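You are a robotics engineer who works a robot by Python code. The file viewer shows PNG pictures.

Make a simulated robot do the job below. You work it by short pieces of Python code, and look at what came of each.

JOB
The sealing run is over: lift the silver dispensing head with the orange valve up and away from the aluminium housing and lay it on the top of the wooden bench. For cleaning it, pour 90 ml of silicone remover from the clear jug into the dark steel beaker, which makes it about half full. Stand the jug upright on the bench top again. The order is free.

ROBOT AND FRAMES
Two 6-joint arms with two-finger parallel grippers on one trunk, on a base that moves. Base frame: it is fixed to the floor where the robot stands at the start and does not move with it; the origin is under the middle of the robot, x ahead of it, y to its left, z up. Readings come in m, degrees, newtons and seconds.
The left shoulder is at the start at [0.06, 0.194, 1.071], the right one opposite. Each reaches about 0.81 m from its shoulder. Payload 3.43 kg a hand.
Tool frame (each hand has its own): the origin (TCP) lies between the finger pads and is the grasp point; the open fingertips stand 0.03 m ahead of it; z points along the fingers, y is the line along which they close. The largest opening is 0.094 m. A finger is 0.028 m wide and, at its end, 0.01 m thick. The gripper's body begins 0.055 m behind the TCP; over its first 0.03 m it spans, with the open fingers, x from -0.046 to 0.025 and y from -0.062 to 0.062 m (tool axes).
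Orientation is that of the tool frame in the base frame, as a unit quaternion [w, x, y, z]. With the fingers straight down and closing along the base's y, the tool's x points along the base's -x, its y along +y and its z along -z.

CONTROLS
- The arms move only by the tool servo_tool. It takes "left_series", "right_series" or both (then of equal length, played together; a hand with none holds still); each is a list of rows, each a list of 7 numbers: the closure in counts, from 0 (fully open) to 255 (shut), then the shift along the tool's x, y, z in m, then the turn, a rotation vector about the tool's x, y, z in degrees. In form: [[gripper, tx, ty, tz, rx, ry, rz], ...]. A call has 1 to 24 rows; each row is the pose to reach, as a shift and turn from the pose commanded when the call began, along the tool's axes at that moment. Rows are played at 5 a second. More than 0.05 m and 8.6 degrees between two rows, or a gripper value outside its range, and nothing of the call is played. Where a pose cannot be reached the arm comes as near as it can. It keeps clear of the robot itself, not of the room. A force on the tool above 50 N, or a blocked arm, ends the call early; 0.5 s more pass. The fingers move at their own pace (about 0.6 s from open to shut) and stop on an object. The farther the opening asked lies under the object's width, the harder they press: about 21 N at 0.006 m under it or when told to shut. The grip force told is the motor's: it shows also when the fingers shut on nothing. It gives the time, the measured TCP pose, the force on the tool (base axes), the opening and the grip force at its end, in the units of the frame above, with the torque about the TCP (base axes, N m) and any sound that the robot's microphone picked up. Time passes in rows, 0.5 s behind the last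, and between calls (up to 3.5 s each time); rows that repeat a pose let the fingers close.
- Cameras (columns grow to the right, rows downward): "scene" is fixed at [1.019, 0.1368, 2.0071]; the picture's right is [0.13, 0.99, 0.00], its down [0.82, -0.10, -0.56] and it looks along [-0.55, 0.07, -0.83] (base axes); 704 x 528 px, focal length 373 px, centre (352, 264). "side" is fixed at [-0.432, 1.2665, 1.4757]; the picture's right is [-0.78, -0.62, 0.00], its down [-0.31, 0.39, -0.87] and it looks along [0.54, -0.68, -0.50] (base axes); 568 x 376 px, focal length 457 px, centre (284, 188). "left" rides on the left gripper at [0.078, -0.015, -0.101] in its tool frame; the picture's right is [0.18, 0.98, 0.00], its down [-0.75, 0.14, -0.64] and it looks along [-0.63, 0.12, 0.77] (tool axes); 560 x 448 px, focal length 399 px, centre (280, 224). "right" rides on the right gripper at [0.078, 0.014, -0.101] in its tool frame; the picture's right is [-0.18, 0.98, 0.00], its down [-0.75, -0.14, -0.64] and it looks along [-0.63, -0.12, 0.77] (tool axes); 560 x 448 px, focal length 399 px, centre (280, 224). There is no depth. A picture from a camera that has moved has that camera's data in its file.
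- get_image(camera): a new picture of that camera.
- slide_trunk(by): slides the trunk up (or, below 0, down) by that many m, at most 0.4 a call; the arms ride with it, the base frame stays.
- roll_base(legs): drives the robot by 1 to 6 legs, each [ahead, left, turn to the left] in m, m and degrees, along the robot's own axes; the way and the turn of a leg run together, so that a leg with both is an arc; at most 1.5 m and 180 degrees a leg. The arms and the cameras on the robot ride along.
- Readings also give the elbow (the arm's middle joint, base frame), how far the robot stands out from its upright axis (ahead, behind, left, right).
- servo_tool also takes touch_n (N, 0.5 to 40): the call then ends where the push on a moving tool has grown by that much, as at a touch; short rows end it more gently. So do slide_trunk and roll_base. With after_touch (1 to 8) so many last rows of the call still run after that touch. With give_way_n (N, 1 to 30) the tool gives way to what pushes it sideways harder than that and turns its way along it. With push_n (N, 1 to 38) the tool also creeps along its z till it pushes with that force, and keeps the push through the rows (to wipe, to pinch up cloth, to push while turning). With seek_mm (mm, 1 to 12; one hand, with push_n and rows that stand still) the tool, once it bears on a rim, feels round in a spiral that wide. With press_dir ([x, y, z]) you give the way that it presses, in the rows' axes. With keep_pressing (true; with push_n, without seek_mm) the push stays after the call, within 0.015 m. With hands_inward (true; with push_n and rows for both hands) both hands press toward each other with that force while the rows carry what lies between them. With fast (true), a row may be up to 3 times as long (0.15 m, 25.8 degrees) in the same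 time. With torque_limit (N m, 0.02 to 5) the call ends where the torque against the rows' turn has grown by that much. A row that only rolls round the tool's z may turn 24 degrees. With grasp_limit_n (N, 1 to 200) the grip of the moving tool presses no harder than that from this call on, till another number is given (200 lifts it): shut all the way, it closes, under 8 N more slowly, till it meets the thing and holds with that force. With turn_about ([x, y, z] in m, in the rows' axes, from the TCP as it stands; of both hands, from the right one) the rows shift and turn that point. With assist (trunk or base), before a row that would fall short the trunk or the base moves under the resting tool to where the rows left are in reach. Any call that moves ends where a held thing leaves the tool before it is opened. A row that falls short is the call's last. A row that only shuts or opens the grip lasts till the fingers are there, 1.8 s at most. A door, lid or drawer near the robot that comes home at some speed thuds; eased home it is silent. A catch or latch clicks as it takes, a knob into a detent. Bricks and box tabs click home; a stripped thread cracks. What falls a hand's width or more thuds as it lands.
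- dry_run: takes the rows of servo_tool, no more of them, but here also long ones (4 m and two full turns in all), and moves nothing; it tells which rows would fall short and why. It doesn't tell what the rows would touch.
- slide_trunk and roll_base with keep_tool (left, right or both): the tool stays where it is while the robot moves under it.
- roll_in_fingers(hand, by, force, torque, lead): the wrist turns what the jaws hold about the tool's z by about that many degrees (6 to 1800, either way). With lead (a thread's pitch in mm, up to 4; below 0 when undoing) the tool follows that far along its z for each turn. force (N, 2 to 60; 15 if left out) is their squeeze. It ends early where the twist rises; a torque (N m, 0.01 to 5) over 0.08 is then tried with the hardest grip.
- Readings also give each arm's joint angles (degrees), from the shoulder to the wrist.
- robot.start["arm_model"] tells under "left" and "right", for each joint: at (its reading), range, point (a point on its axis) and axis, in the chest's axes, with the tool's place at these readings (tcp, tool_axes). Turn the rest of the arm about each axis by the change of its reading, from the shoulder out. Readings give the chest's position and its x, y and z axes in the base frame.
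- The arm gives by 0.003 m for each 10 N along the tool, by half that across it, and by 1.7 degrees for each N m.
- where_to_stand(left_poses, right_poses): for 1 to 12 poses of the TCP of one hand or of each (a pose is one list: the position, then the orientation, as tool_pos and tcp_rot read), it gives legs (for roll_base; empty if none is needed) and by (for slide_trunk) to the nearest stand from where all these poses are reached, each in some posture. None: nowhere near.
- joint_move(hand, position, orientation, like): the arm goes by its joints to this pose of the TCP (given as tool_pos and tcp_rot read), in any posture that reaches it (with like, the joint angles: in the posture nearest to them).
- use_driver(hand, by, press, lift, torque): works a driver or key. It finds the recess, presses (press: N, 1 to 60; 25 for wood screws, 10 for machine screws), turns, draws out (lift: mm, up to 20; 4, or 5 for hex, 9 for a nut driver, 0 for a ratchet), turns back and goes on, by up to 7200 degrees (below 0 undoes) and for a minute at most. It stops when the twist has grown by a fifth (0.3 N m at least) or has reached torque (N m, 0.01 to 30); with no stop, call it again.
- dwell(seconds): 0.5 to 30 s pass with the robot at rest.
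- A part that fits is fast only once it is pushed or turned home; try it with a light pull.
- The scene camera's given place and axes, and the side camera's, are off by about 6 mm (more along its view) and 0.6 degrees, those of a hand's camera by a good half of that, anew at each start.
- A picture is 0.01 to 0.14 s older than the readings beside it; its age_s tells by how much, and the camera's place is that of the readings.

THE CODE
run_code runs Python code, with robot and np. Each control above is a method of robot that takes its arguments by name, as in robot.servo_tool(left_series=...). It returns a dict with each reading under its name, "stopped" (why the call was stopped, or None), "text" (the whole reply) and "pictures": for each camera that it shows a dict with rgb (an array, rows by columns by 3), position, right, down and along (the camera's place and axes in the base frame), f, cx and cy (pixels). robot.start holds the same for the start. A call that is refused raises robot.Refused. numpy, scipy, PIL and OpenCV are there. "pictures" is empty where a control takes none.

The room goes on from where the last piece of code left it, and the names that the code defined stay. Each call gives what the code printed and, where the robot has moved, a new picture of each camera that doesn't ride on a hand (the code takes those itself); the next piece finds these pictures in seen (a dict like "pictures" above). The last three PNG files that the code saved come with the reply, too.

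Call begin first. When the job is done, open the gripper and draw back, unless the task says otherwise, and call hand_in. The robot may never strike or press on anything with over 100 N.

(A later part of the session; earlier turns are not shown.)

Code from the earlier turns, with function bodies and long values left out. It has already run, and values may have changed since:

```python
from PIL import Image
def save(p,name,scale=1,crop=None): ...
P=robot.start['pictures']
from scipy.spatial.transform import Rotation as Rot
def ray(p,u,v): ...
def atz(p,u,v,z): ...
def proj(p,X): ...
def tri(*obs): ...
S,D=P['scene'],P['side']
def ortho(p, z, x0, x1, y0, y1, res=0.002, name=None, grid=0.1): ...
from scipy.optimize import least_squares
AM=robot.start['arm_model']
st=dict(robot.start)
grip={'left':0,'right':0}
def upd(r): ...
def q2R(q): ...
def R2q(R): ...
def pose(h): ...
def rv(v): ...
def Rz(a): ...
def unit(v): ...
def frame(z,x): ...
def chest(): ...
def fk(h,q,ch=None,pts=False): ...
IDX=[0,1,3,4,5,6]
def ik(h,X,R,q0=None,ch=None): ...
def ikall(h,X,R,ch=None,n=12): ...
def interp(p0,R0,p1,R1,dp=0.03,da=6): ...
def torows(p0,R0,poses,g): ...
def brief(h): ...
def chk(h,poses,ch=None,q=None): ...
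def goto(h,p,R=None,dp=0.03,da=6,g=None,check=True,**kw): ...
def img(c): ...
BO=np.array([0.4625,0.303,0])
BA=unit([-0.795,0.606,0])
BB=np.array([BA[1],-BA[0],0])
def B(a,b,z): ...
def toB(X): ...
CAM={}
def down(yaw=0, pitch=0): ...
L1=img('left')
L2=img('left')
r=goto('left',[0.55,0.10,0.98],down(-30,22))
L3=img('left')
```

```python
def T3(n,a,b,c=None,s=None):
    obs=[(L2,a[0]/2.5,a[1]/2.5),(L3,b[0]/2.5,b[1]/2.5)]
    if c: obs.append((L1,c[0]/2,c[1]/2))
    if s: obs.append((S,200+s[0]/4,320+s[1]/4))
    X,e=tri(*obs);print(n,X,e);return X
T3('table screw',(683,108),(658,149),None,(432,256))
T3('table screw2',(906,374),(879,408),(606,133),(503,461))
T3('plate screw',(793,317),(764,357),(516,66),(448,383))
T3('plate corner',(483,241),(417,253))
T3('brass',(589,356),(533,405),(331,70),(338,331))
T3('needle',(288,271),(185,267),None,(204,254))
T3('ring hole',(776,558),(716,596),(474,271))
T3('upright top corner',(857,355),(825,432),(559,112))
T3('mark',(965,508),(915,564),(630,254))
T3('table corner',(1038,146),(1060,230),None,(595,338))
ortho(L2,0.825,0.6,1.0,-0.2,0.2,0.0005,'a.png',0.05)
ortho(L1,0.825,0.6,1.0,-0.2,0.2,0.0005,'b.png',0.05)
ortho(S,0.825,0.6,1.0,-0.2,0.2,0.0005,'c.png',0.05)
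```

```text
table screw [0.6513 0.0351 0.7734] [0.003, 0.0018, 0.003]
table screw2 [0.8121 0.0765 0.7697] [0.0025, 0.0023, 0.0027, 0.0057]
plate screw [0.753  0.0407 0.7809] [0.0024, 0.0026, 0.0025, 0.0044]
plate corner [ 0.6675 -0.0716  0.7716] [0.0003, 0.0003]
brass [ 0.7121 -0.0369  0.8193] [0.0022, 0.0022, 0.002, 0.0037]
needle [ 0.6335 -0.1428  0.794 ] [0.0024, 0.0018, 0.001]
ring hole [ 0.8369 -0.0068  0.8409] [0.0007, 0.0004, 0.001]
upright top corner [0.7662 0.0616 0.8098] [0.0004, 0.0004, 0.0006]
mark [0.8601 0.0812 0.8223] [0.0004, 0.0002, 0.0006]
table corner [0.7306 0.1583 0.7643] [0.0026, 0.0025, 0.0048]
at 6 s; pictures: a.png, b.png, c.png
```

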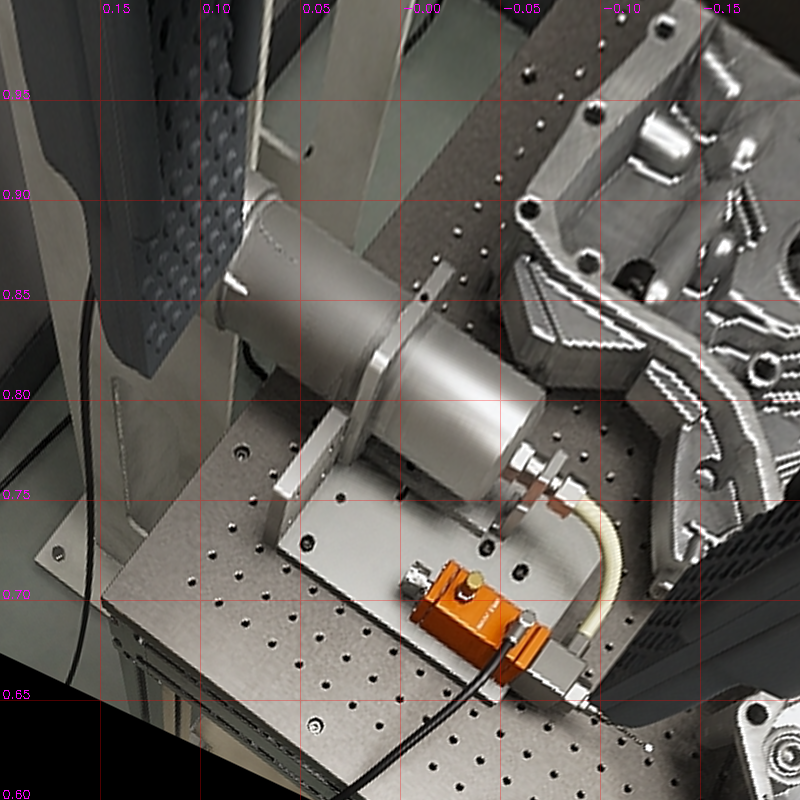

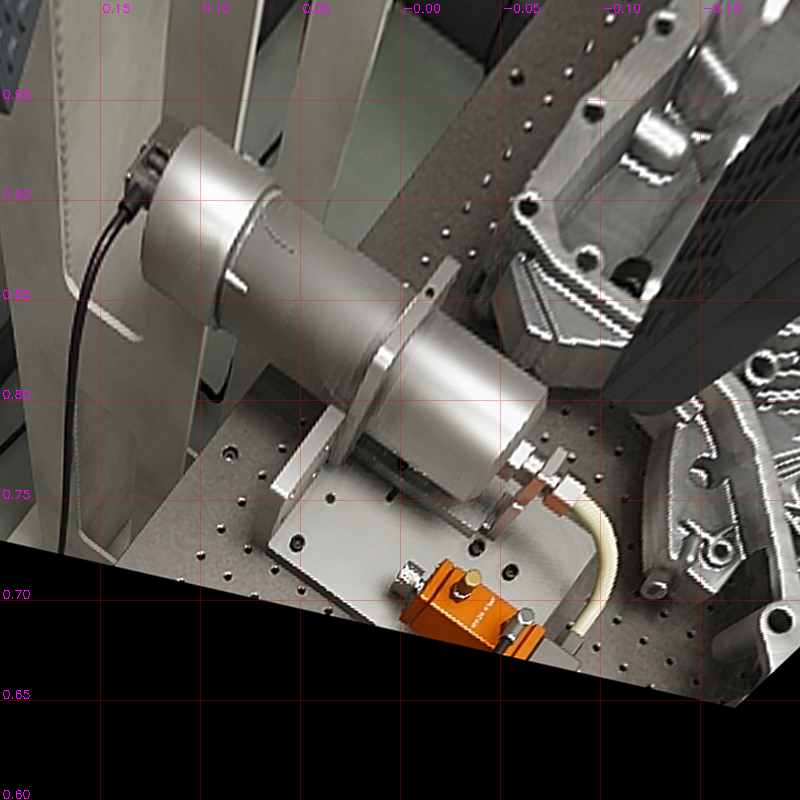

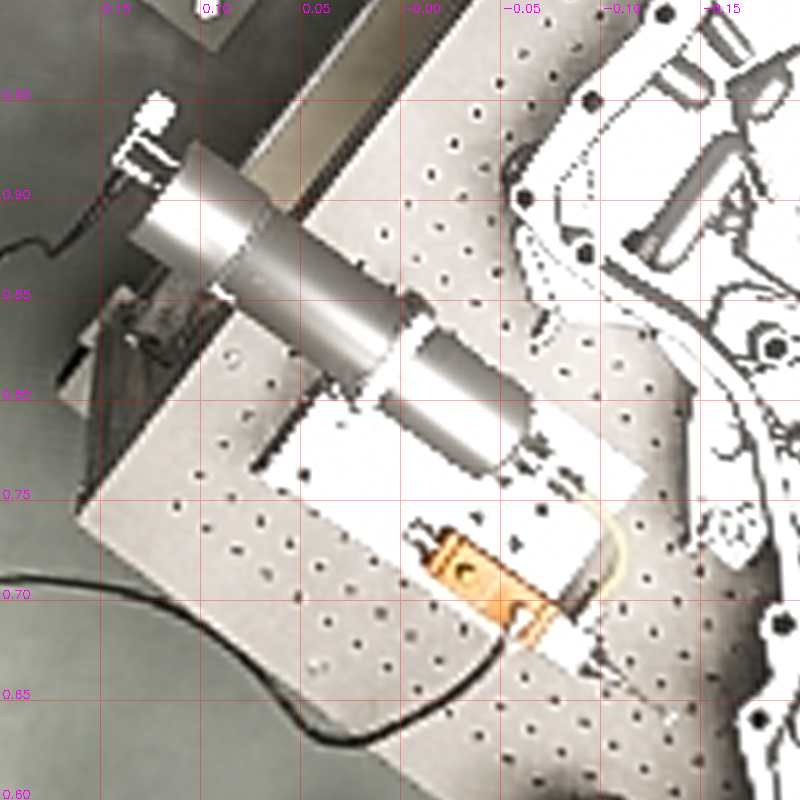

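```python
def orthoB(p,z,a0,a1,b0,b1,res=0.001,name=None,grid=0.1):
    q=dict(p);M=np.stack([BB,BA,[0,0,1]])
    q['position']=M@(np.array(p['position'])-BO)
    for k in('right','down','along'):q[k]=M@np.array(p[k])
    return ortho(q,z,b0,b1,a0,a1,res,name,grid)
goto('left',[0.50,0.15,1.20],down(0,10))
goto('left',B(0.30,0.10,1.27),down(52.7,0))
L4=img('left');save(L4,'a.png',2.5,(0,0,560,300))
goto('left',B(0.62,0.10,1.27),down(52.7,0))
L5=img('left');save(L5,'b.png',2.5,(0,0,560,300))
orthoB(S,0.9,-0.1,1.2,-0.1,0.7,0.001,'c.png')
```

```text
left t 8.7 pos [0.4997, 0.1513, 1.1992] F [0.7, 0.6, 0.0] T [-0.04, 0.03, 0.01] open 0.094 gf 0.1 q [-20.9, 21.3, 0.0, 73.6, -22.4, 83.0, 21.4] stop None
left t 12.3 pos [0.2837, 0.5649, 1.2706] F [0.4, -0.2, 0.0] T [-0.01, -0.02, -0.04] open 0.094 gf 0.1 q [43.0, 13.7, 0.0, 37.0, -16.0, 114.5, 1.2] stop None
NOT MOVED: err 0.06744220268480394 jump 5.4251198541766925 [ 94.6147  26.1736   0.      13.3632   1.9303 107.271  -40.6711]
at 12 s; pictures: scene, side, a.png, b.png, c.png
```

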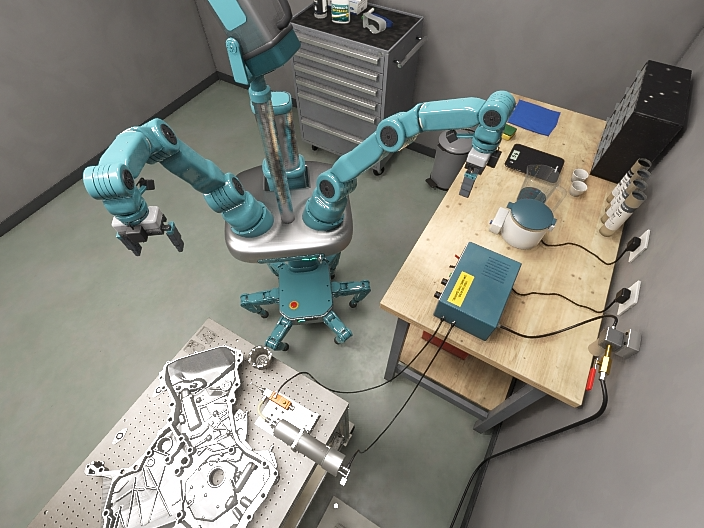

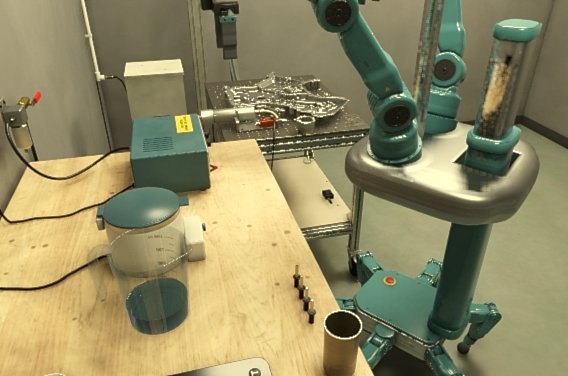

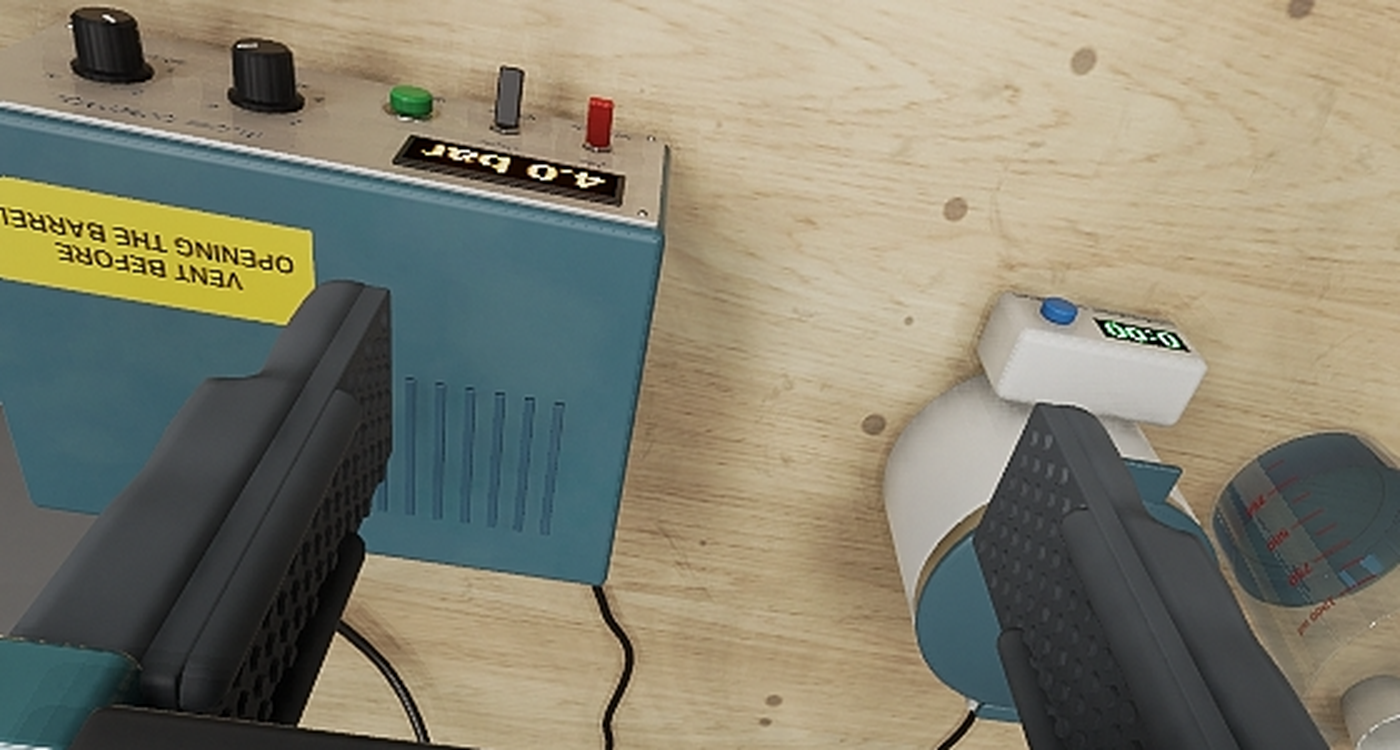

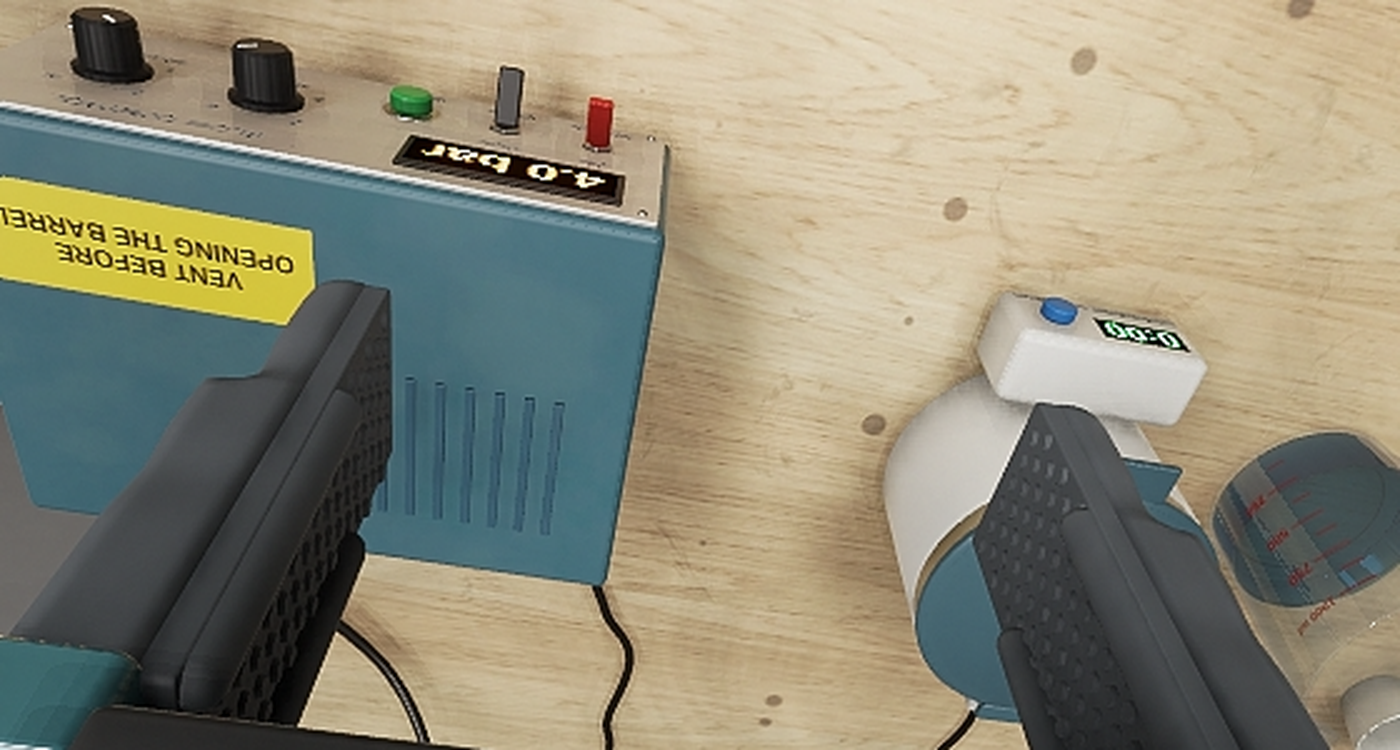

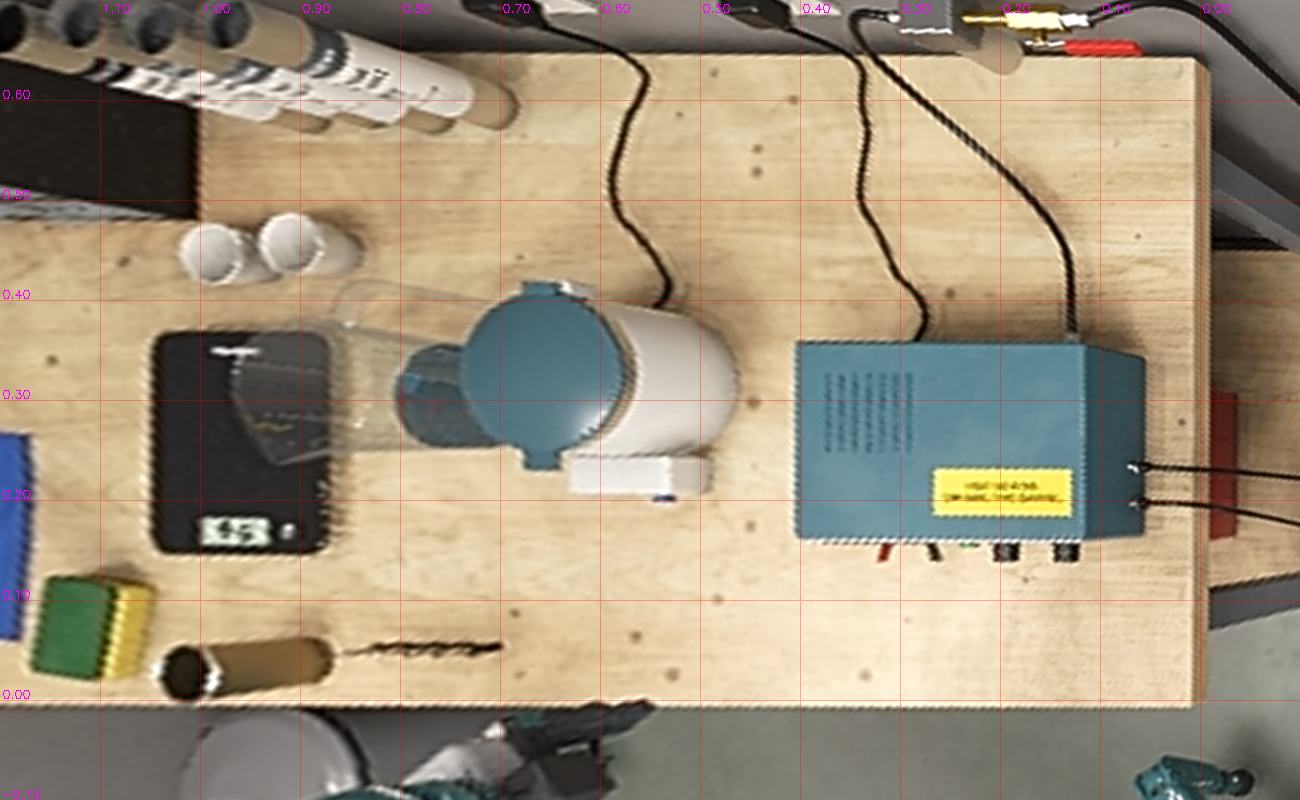

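```python
def chat(x,y,hd,z=1.0714): return np.array([x,y,z]),Rz(hd)
for stand in[(0.19,0.02,-10),(0.19,0.02,0),(0.17,0.02,-15)]:
    ch=chat(*stand)
    for yaw in(54,-126):
        for z in(0.824,1.05):
            print(stand,yaw,z,[q.round(0) for q in ikall('left',np.array([0.80,-0.018,z]),down(yaw),ch,4)][:1])
for stand in[(0.0,0.0,30),(0.05,0.05,20),(0.1,0.05,15)]:
    ch=chat(*stand)
    for yaw in(-37,143):
        for z in(0.955,1.10):
            print(stand,yaw,z,[q.round(0) for q in ikall('left',B(0.45,0.07,z),down(yaw),ch,4)][:1])
print(tri((S,340,250),(D,352,165)))
```

```text
(0.19, 0.02, -10) 54 0.824 [array([-11.,  72.,   0.,  56., -23.,  58.,  88.])]
(0.19, 0.02, -10) 54 1.05 [array([-18.,  60.,   0.,  37., -19.,  89.,  84.])]
(0.19, 0.02, -10) -126 0.824 [array([-11.,  72.,   0.,  56., -23.,  58., -92.])]
(0.19, 0.02, -10) -126 1.05 [array([-18.,  60.,   0.,  38., -19.,  89., -96.])]
(0.19, 0.02, 0) 54 0.824 [array([-20.,  88.,   0.,  29., -20.,  71.,  82.])]
(0.19, 0.02, 0) 54 1.05 []
(0.19, 0.02, 0) -126 0.824 [array([-20.,  88.,   0.,  29., -20.,  71., -98.])]
(0.19, 0.02, 0) -126 1.05 []
(0.17, 0.02, -15) 54 0.824 [array([ -5.,  71.,   0.,  55., -24.,  58.,  87.])]
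(0.17, 0.02, -15) 54 1.05 [array([-13.,  58.,   0.,  37., -20.,  90.,  83.])]
(0.17, 0.02, -15) -126 0.824 [array([ -5.,  70.,   0.,  55., -24.,  58., -93.])]
(0.17, 0.02, -15) -126 1.05 [array([-13.,  58.,   0.,  37., -20.,  90., -97.])]
(0.0, 0.0, 30) -37 0.955 [array([ 31.,  27.,   0.,  88., -21.,  56., -88.])]
(0.0, 0.0, 30) -37 1.1 [array([ 25.,  20.,   0.,  72., -18.,  80., -91.])]
(0.0, 0.0, 30) 143 0.955 [array([ 31.,  27.,   0.,  88., -21.,  56.,  92.])]
(0.0, 0.0, 30) 143 1.1 [array([ 25.,  20.,   0.,  71., -18.,  80.,  89.])]
(0.05, 0.05, 20) -37 0.955 [array([ 49.,  11.,   0., 110., -18.,  45., -95.])]
(0.05, 0.05, 20) -37 1.1 [array([ 44.,  -0.,   0.,  95., -15.,  71., -97.])]
(0.05, 0.05, 20) 143 0.955 [array([ 49.,  11.,   0., 110., -18.,  45.,  85.])]
(0.05, 0.05, 20) 143 1.1 [array([ 44.,  -0.,   0.,  95., -15.,  71.,  82.])]
(0.1, 0.05, 15) -37 0.955 [array([  66.,    6.,    0.,  113.,  -12.,   43., -110.])]
(0.1, 0.05, 15) -37 1.1 [array([  62.,   -5.,    0.,   98.,  -10.,   70., -112.])]
(0.1, 0.05, 15) 143 0.955 [array([ 66.,   6.,   0., 113., -12.,  43.,  70.])]
(0.1, 0.05, 15) 143 1.1 [array([ 62.,  -5.,   0.,  98., -10.,  70.,  68.])]
(array([0.172 , 0.1903, 0.8526]), [0.0109, 0.0109])
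at 12 s; pictures: none, as the robot has not moved
```

```python
goto('left',[0.45,0.25,1.15],down(30,0))
r=upd(robot.roll_base(legs=[[0.18,0.02,-12]]));print(r['stopped'],st['robot x, y, heading'])
goto('left',[0.78,-0.045,1.02],down(54,0))
L6=img('left');save(L6,'a.png',2)
```

```text
left t 15.4 pos [0.4501, 0.2484, 1.1502] F [-0.2, 0.1, 0.4] T [-0.03, 0.02, 0.0] open 0.094 gf 0.1 q [-6.9, 13.9, 0.0, 86.6, -20.2, 82.7, 40.3] stop None
stopped in leg 1: the robot was blocked (the scanner: something stands in the base's way); the commanded pose is now the measured one [0.1301, 0.0063, -8.5]
NOT MOVED: err 0.01822987860039307 jump 21.32849868369658 [-17.9978  74.8623   0.      13.356  -19.3888  94.0557  78.8232]
at 22 s; pictures: scene, side, a.png
```

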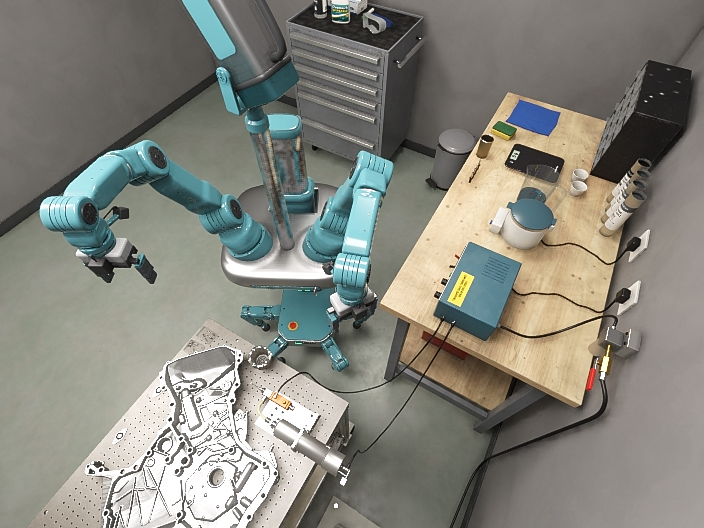

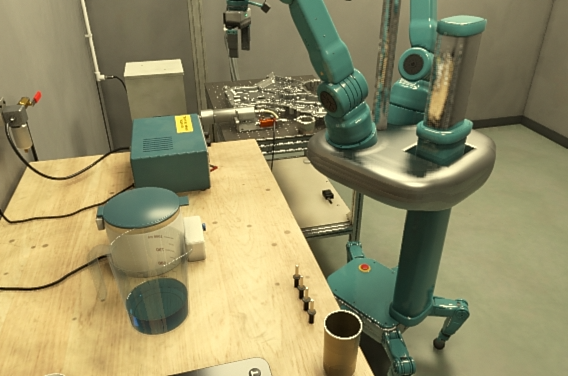

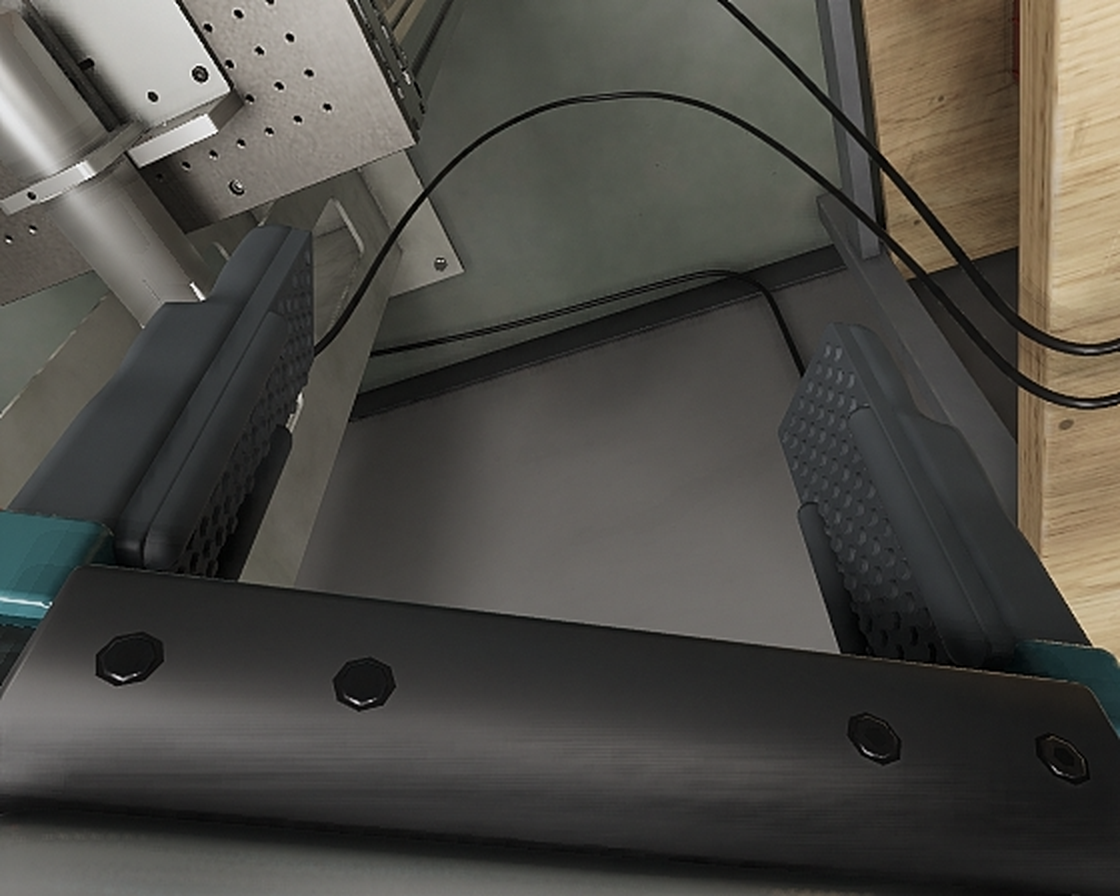

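```python
print(r['text'])
save(seen['scene'],'a.png',4,(190,240,450,440))
for hd in(-8.5,-20,-30,-38):
    ch=chat(0.13,0.0063,hd)
    for z in(0.824,1.0):
        print(hd,z,[q.round(0) for q in ikall('left',np.array([0.80,-0.018,z]),down(54),ch,3)][:1])
goto('left',[0.42,0.10,1.15],down(-8,-25))
L6=img('left');save(L6,'b.png',2)
```

```text
time_s: 22.1
left_tool_pos: [0.6082, 0.1832, 1.1483]
left_tcp_rot: [0.002, -0.19, 0.982, 0.0]
left_ft_force: [-0.2, 0.8, 0.5]
left_ft_torque: [-0.01, -0.03, 0.0]
left_opening: 0.094
left_gripper_force: 0.0
left_joint angles: [-6.9, 13.6, 0.0, 87.1, -20.3, 82.2, 40.4]
left_elbow: [0.3336, 0.2625, 1.3615]
right_tool_pos: [0.493, -0.3362, 1.2689]
right_tcp_rot: [0.0, 0.075, 0.997, 0.0]
right_ft_force: [0.1, -0.9, -1.0]
right_ft_torque: [-0.01, 0.01, -0.02]
right_opening: 0.0941
right_gripper_force: 0.0
right_joint angles: [-8.7, 10.1, 0.0, 66.0, -20.6, 106.0, 3.3]
right_elbow: [0.2324, -0.2991, 1.3621]
trunk travel left (down, up): [-0.5, 0.09]
robot x, y, heading: [0.1301, 0.0063, -8.5]
stands out: [0.497, 0.308, 0.354, 0.355]
chest position: [0.1276, 0.0045, 1.0707]
chest axes: [[0.9891, -0.1471, -0.0001], [0.1471, 0.9891, -0.0002], [0.0001, 0.0001, 1.0]]
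stops so far: 1
stopped in leg 1: the robot was blocked (the scanner: something stands in the base's way); the commanded pose is now the measured one
-8.5 0.824 []
-8.5 1.0 []
-20 0.824 [array([  3.,  72.,   0.,  46., -23.,  63.,  82.])]
-20 1.0 [array([ -3.,  61.,   0.,  35., -20.,  86.,  79.])]
-30 0.824 [array([ 13.,  60.,   0.,  64., -24.,  54.,  85.])]
-30 1.0 [array([  7.,  46.,   0.,  57., -21.,  75.,  82.])]
-38 0.824 [array([ 23.,  53.,   0.,  73., -25.,  49.,  85.])]
-38 1.0 [array([ 16.,  38.,   0.,  67., -20.,  71.,  82.])]
left t 23.9 pos [0.4187, 0.1017, 1.15] F [0.2, 0.5, -0.3] T [-0.01, 0.04, -0.01] open 0.094 gf 0.1 q [-25.4, 5.0, 0.0, 109.4, -5.7, 96.7, 31.2] stop None
at 24 s; pictures: scene, side, a.png, b.png
```

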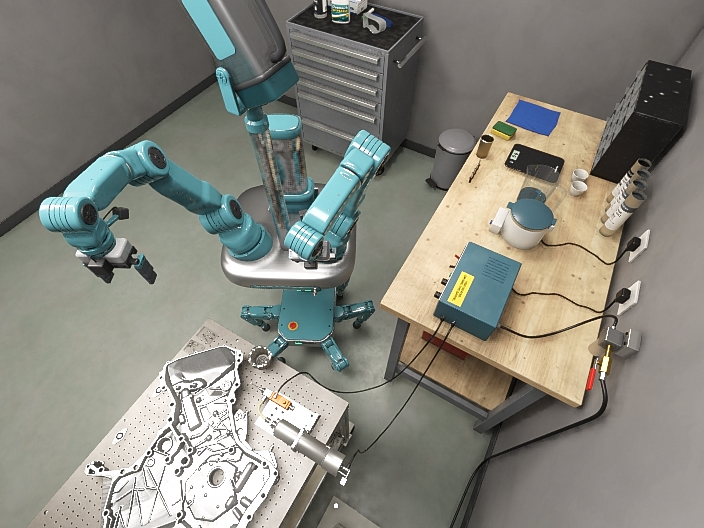

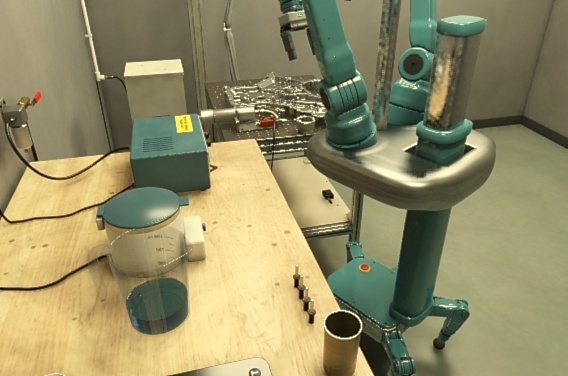

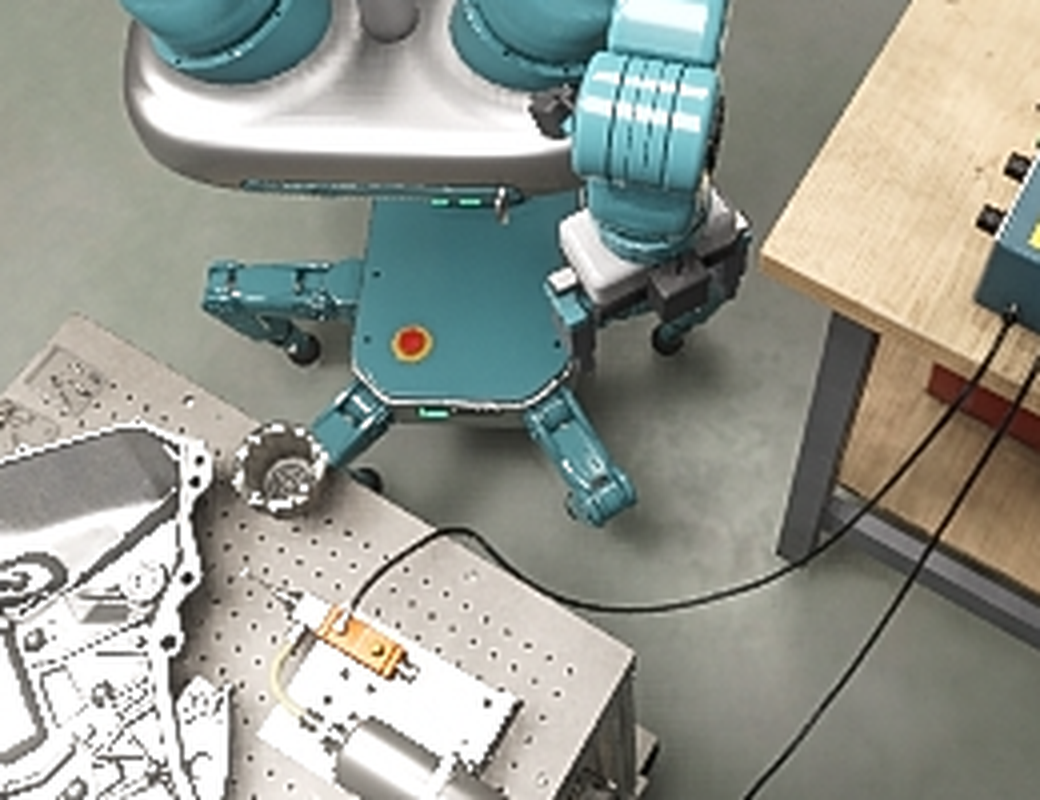

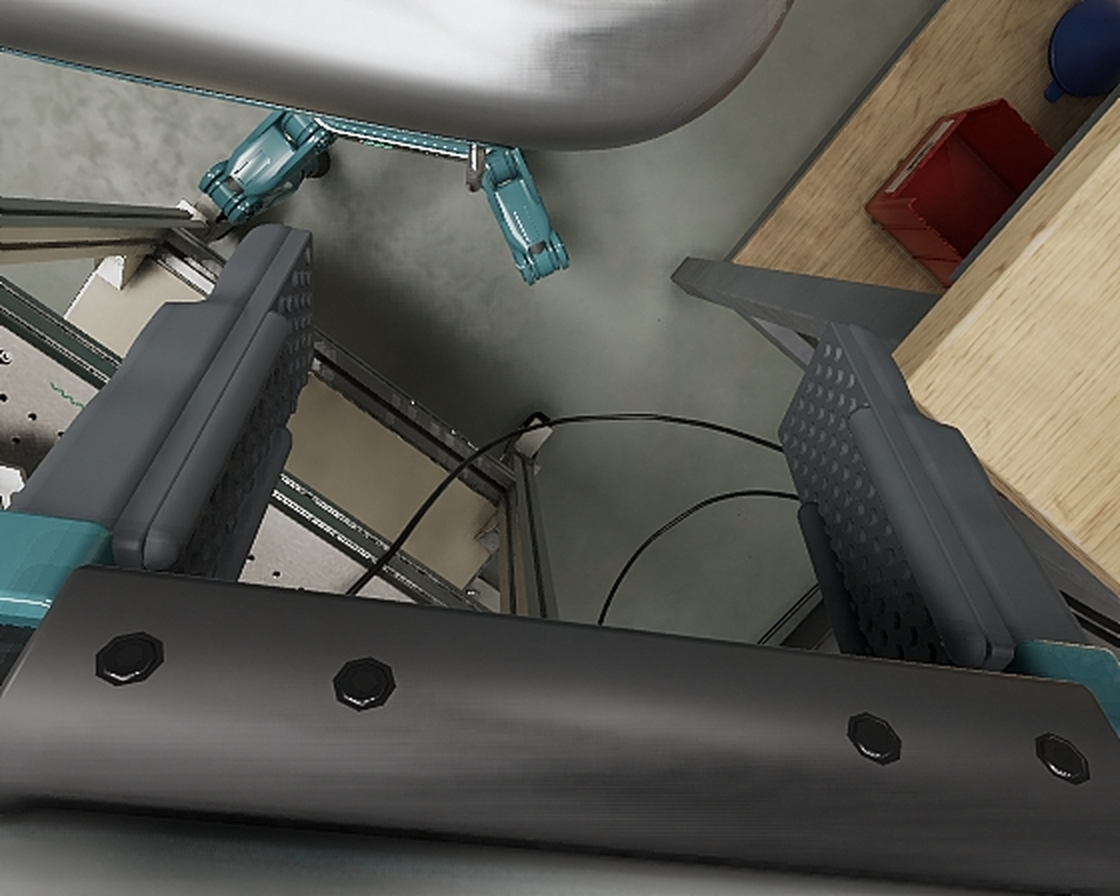

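```python
S2=seen['scene']
x,y,hd=st['robot x, y, heading']
def toRob(X): return Rz(hd).T@(np.array(X)-[x,y,0])
X,e=tri((L6,545/2,278/2),(S2,341,369));print('FL knee',X,toRob(X),toB(X),e)
zk=X[2]
print('FR knee',toRob(atz(L6,222/2,208/2,zk)),toB(atz(L6,222/2,208/2,zk)))
print('ML knee',toRob(atz(S2,374,307,zk)),toB(atz(S2,374,307,zk)))
print('MR knee',toRob(atz(S2,241,312,zk)))
print('castor R',toB(atz(L6,215/2,228/2,0.03)),'castor L',toB(atz(L6,538/2,415/2,0.03)))
print('bench leg',toB(atz(L6,672/2,277/2,0)),toB(atz(S2,385,378,0)))
print('shelf edge',toB(atz(L6,830/2,135/2,0.2)))
for uv in[(780,20),(700,105),(600,148),(400,128),(100,62)]:
    print('platform',toRob(atz(L6,uv[0]/2,uv[1]/2,0.86)))
```

```text
FL knee [0.447  0.1556 0.2585] [0.2914 0.1945 0.2585] [-0.0771 -0.1266  0.2585] [0.0012, 0.0012]
FR knee [ 0.2769 -0.1989  0.2585] [-0.254  -0.4783  0.2585]
ML knee [-0.0416  0.356   0.2585] [ 0.2926 -0.1456  0.2585]
MR knee [ 0.0026 -0.3356  0.2585]
castor R [-0.3247 -0.5305  0.03  ] castor L [-0.2542  0.017   0.03  ]
bench leg [0.0482 0.0511 0.    ] [0.0695 0.0554 0.    ]
shelf edge [0.2958 0.0538 0.2   ]
platform [0.1254 0.2419 0.86  ]
platform [0.1698 0.2118 0.86  ]
platform [0.1983 0.1669 0.86  ]
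platform [0.207 0.07  0.86 ]
platform [ 0.2039 -0.0673  0.86  ]
at 24 s; pictures: none, as the robot has not moved
```

```python
def drive(X,hd2,**kw):
    x,y,hd=st['robot x, y, heading']
    d=Rz(hd).T@(np.array([X[0],X[1],0])-[x,y,0]);th=np.radians(hd2-hd)
    if abs(th)>1e-3:
        M=np.array([[np.sin(th),-(1-np.cos(th))],[1-np.cos(th),np.sin(th)]])/th
        d[:2]=np.linalg.solve(M,d[:2])
    r=upd(robot.roll_base(legs=[[float(d[0]),float(d[1]),float(hd2-hd)]],**kw))
    x,y,hd=st['robot x, y, heading'];print(r['stopped'],st['robot x, y, heading'],toB([x,y,0]));return r
print('bin',toB(atz(S,455,141,0.3)),toB(atz(S,440,185,0)),'cabinet',toB(atz(S,378,172,0)),toB(atz(S,302,148,0)))
goto('left',[0.55,0.2,1.15],down(40,0))
r=drive(B(0.10,-0.395,0),-37.3)
r=goto('left',[0.77,-0.06,1.0],down(54,0))
L6=img('left');save(L6,'a.png',2)
```

```text
bin [ 1.7172 -0.2617  0.3   ] [ 1.5738 -0.2528  0.    ] cabinet [ 1.4644 -0.7243  0.    ] [ 1.4031 -1.3952  0.    ]
left t 26.3 pos [0.5507, 0.1984, 1.1511] F [-0.2, 0.5, -1.2] T [0.0, 0.02, 0.02] open 0.094 gf 0.2 q [-6.8, 3.1, 0.0, 99.5, -19.9, 80.5, 58.9] stop None
None [0.1401, 0.0465, -37.3] [ 0.1009 -0.3994  0.    ]
left t 32.7 pos [0.7716, -0.0597, 0.9982] F [0.3, -0.8, -0.9] T [0.03, 0.0, 0.03] open 0.094 gf 0.1 q [5.6, 40.2, 0.0, 69.3, -21.5, 69.8, 92.9] stop None
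at 33 s; pictures: scene, side, a.png
```

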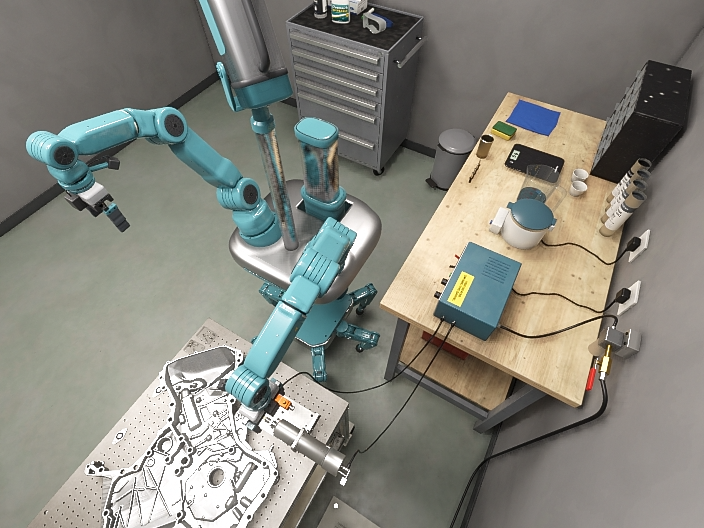

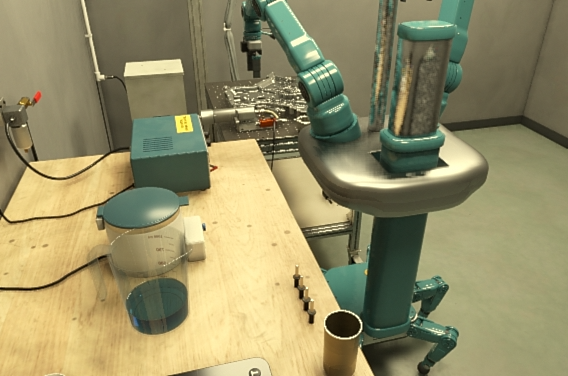

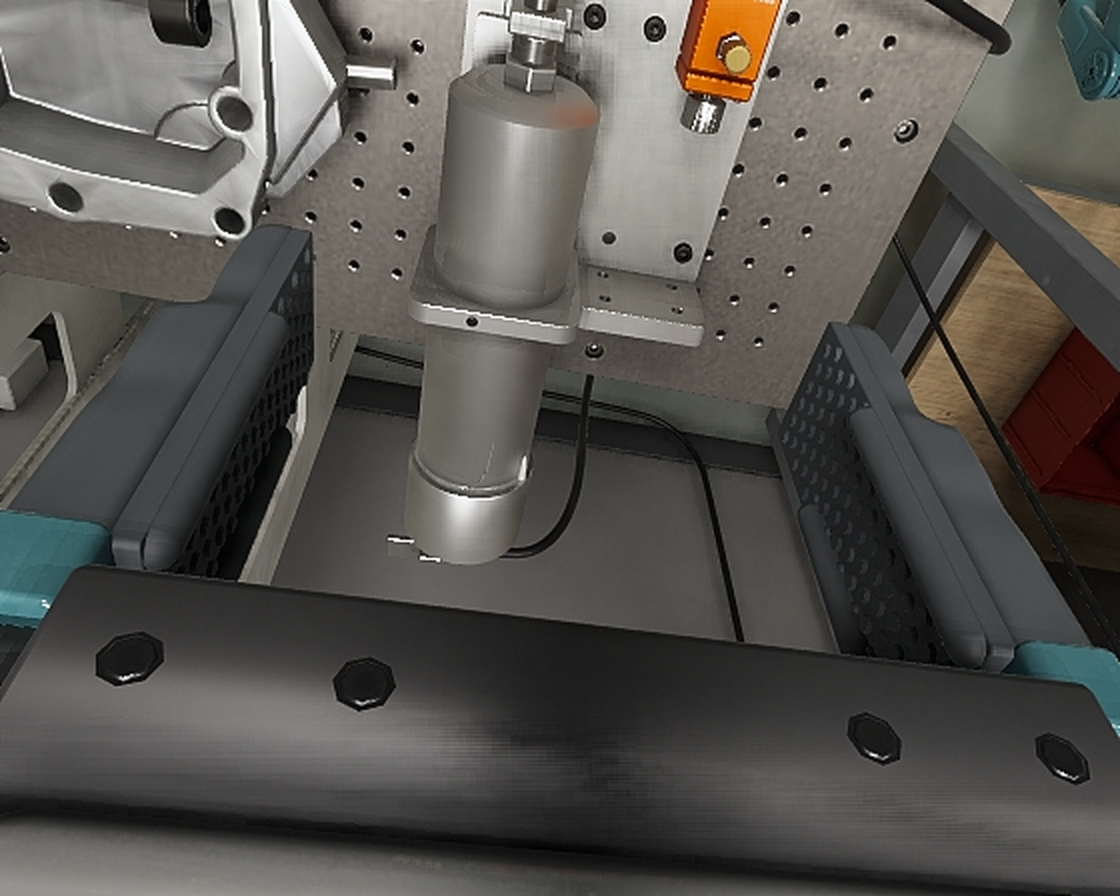

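```python
print(tri((L6,471/2,321/2),(L2,776/2.5,558/2.5),(L3,716/2.5,596/2.5),(L1,474/2,271/2)))
print(tri((L6,735/2,55/2),(L2,589/2.5,356/2.5),(L3,533/2.5,405/2.5)))
r=goto('left',[0.785,-0.04,0.915],down(54,0))
L7=img('left');save(L7,'a.png',2)
o1=ortho(L6,0.822,0.7,0.95,-0.12,0.13,0.0005,None,0.05);o2=ortho(L7,0.822,0.7,0.95,-0.12,0.13,0.0005,None,0.05)
Image.fromarray(np.hstack([o1,o2])).save('b.png')
```

```text
(array([ 0.8345, -0.0058,  0.8428]), [0.0004, 0.0002, 0.0008, 0.0013])
(array([ 0.7163, -0.042 ,  0.8125]), [0.0004, 0.0002, 0.0006])
left t 33.9 pos [0.7839, -0.0402, 0.9168] F [0.2, -0.2, 1.4] T [-0.01, 0.0, 0.03] open 0.094 gf 0.1 q [11.3, 45.6, 0.0, 73.8, -23.3, 58.8, 91.8] stop None
at 34 s; pictures: scene, side, a.png, b.png
```

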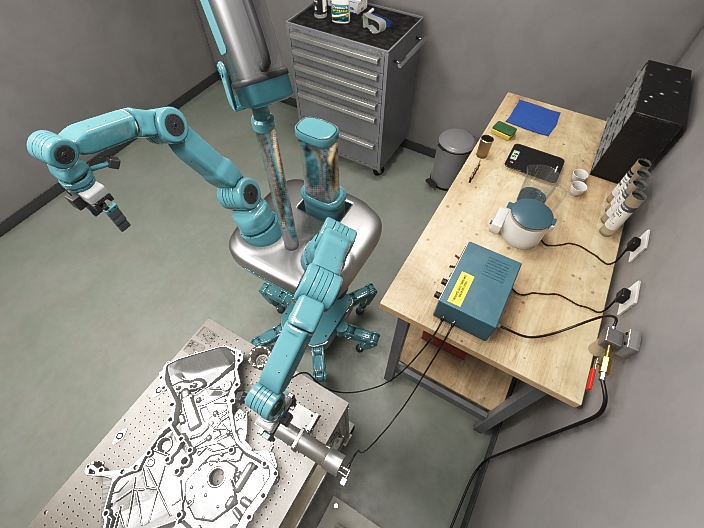

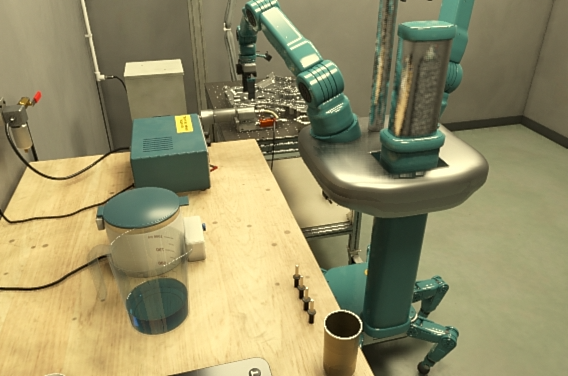

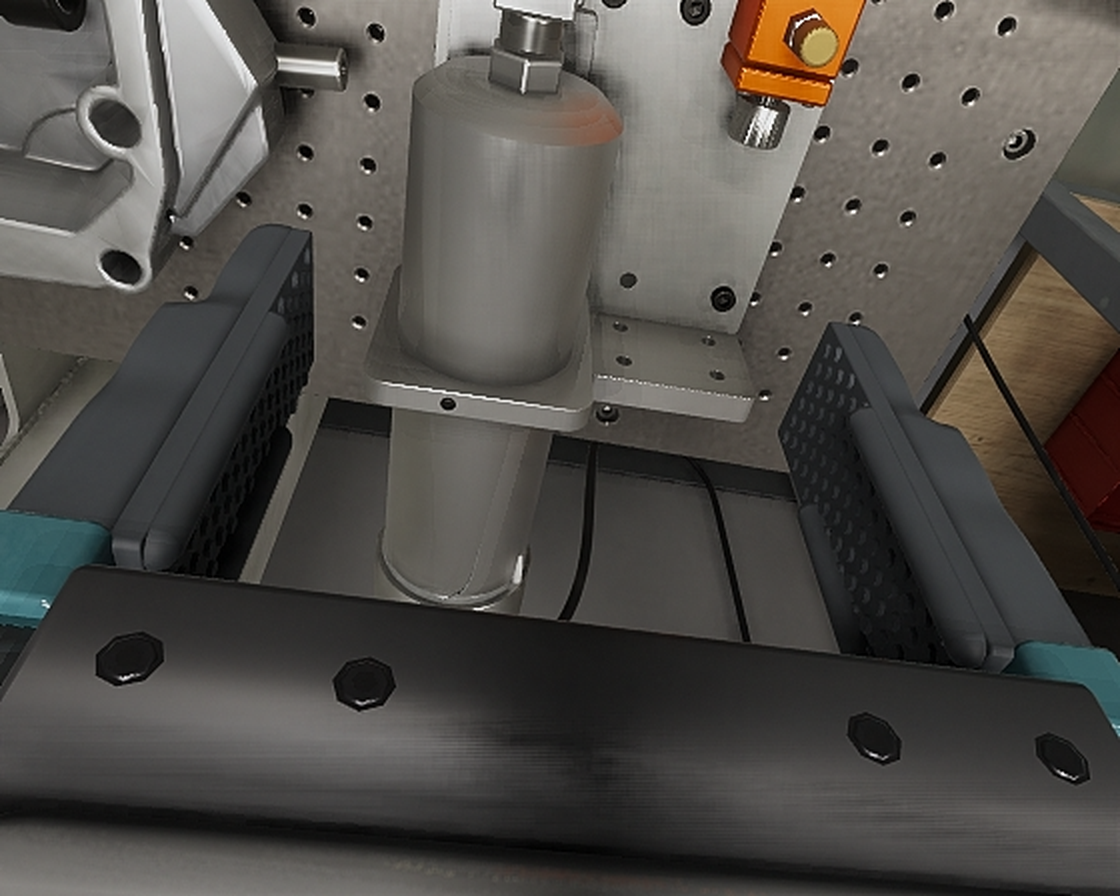

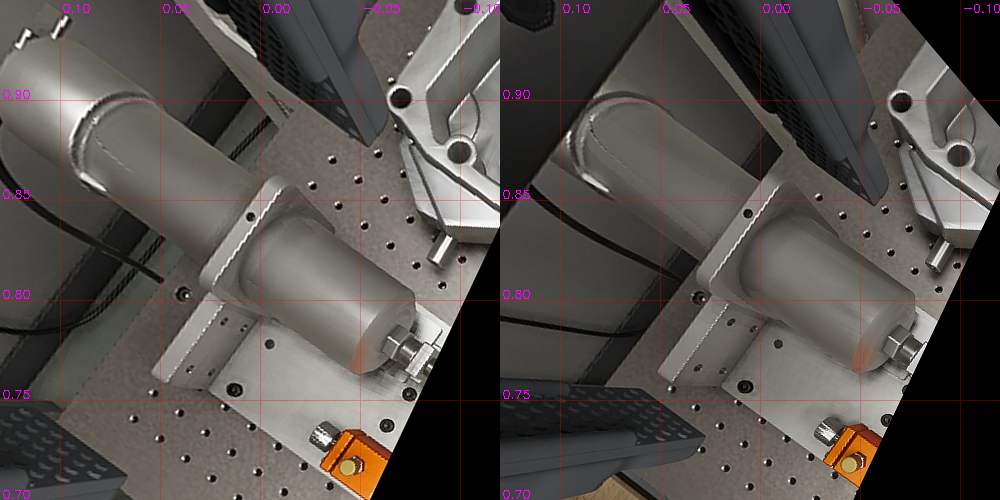

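```python
sil=[(L7,411/2,120/2),(L7,400/2,310/2),(L7,616/2,160/2),(L7,586/2,320/2),(L6,446/2,115/2),(L6,435/2,255/2),(L6,595/2,145/2),(L6,572/2,265/2),
(L2,650/2.5,425/2.5),(L2,770/2.5,441/2.5),(L2,640/2.5,536/2.5),(L2,750/2.5,548/2.5),(L3,600/2.5,442/2.5),(L3,720/2.5,466/2.5),(L3,580/2.5,556/2.5),(L3,690/2.5,576/2.5),(L1,385/2,138/2),(L1,480/2,167/2),(L1,370/2,232/2),(L1,460/2,258/2)]
def f(x):
    d=np.array([np.cos(x[2]),np.sin(x[2]),0]);n=np.array([-d[1],d[0],0]);c=np.array([0.81,-0.01,x[1]])+n*x[0];o=[]
    for p,u,v in sil:
        a,b=ray(p,u,v);m=unit(np.cross(b,d));o.append(abs((a-c)@m)-x[3])
    return o
s=least_squares(f,[0,0.815,np.radians(54),0.026]);print(s.x,np.degrees(s.x[2]),s.fun.round(4))
print(tri((L6,471/2,321/2),(L7,448/2,403/2),(L2,776/2.5,558/2.5),(L3,716/2.5,596/2.5)))
print('ring front edge',atz(L7,390/2,383/2,0.843),atz(L7,570/2,410/2,0.843))
print('plate edge',atz(L7,741/2,330/2,0.776),atz(L7,815/2,125/2,0.776),'L6',atz(L6,700/2,280/2,0.776),atz(L6,765/2,65/2,0.776))
print('table',tri((L7,1018/2,143/2),(L6,906/2,130/2),(L2,683/2.5,108/2.5),(L3,658/2.5,149/2.5)))
print('plate hole',tri((L7,628/2,281/2),(L6,609/2,238/2),(L2,776/2.5,376/2.5),(L3,739/2.5,401/2.5)))
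```

```text
[-0.0081  0.8101  0.9695  0.0265] 55.54921829057656 [-0.0005  0.0005 -0.0001  0.0007 -0.0002  0.0005  0.0005  0.0002 -0.0003
 -0.0002  0.0007 -0.0002  0.0003  0.0003 -0.001  -0.0008 -0.001  -0.0002
  0.0004  0.0003]
(array([ 0.8343, -0.0057,  0.8421]), [0.0002, 0.0007, 0.0005, 0.0002])
ring front edge [ 0.8437 -0.0191  0.843 ] [0.8044 0.0096 0.843 ]
plate edge [0.7565 0.0499 0.776 ] [ 0.7161 -0.0083  0.776 ] L6 [0.7557 0.0524 0.776 ] [ 0.7042 -0.0228  0.776 ]
table (array([0.6573, 0.0306, 0.7624]), [0.0005, 0.0005, 0.0005, 0.0002])
plate hole (array([0.7854, 0.0177, 0.772 ]), [0.0002, 0.0004, 0.0006, 0.0004])
at 34 s; pictures: none, as the robot has not moved
```

```python
G=np.array([0.8135,-0.0192,0.814]);RG=down(55.3)
goto('left',G+[0,0,0.075],RG,g=35)
goto('left',G,RG,dp=0.01,touch_n=5)
L8=img('left');save(L8,'a.png',2)
r=upd(robot.dwell(seconds=2));print(r['text'])
```

```text
left t 34.7 pos [0.8123, -0.0203, 0.8895] F [0.2, 0.1, 0.8] T [0.0, -0.05, 0.02] open 0.0812 gf 0.1 q [15.5, 51.0, 0.0, 66.0, -22.4, 59.7, 88.0] stop None
left t 38.1 pos [0.8162, -0.0175, 0.8126] F [1.3, 0.7, 1.3] T [0.04, 0.03, -0.02] open 0.0812 gf 0.1 q [18.3, 58.9, 0.0, 65.4, -24.7, 51.6, 89.0] stop None
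time_s: 40.1
left_tool_pos: [0.8153, -0.0181, 0.8128]
left_tcp_rot: [0.003, -0.465, 0.885, -0.001]
left_ft_force: [-1.0, -0.5, 0.2]
left_mean force: [0.01, 0.09, 0.06]
left_ft_torque: [0.03, 0.01, -0.01]
left_opening: 0.0812
left_gripper_force: 0.1
left_joint angles: [18.2, 59.0, 0.0, 65.3, -24.7, 51.7, 89.1]
left_elbow: [0.6086, 0.1037, 1.1687]
right_tool_pos: [0.2959, -0.428, 1.2678]
right_tcp_rot: [-0.001, 0.319, 0.948, 0.001]
right_ft_force: [0.0, 0.4, 0.0]
right_mean force: [0.13, 0.02, 0.12]
right_ft_torque: [0.0, 0.01, -0.03]
right_opening: 0.0941
right_gripper_force: 0.0
right_joint angles: [-8.7, 10.1, 0.0, 66.1, -20.6, 105.9, 3.3]
right_elbow: [0.0872, -0.2748, 1.3637]
trunk travel left (down, up): [-0.5, 0.09]
robot x, y, heading: [0.1401, 0.0465, -37.3]
stands out: [0.633, 0.312, 0.404, 0.356]
chest position: [0.1404, 0.0469, 1.0705]
chest axes: [[0.7961, -0.6051, -0.0001], [0.6051, 0.7961, 0.0], [0.0001, 0.0, 1.0]]
stops so far: 1
at 40 s; pictures: scene, side, a.png
```

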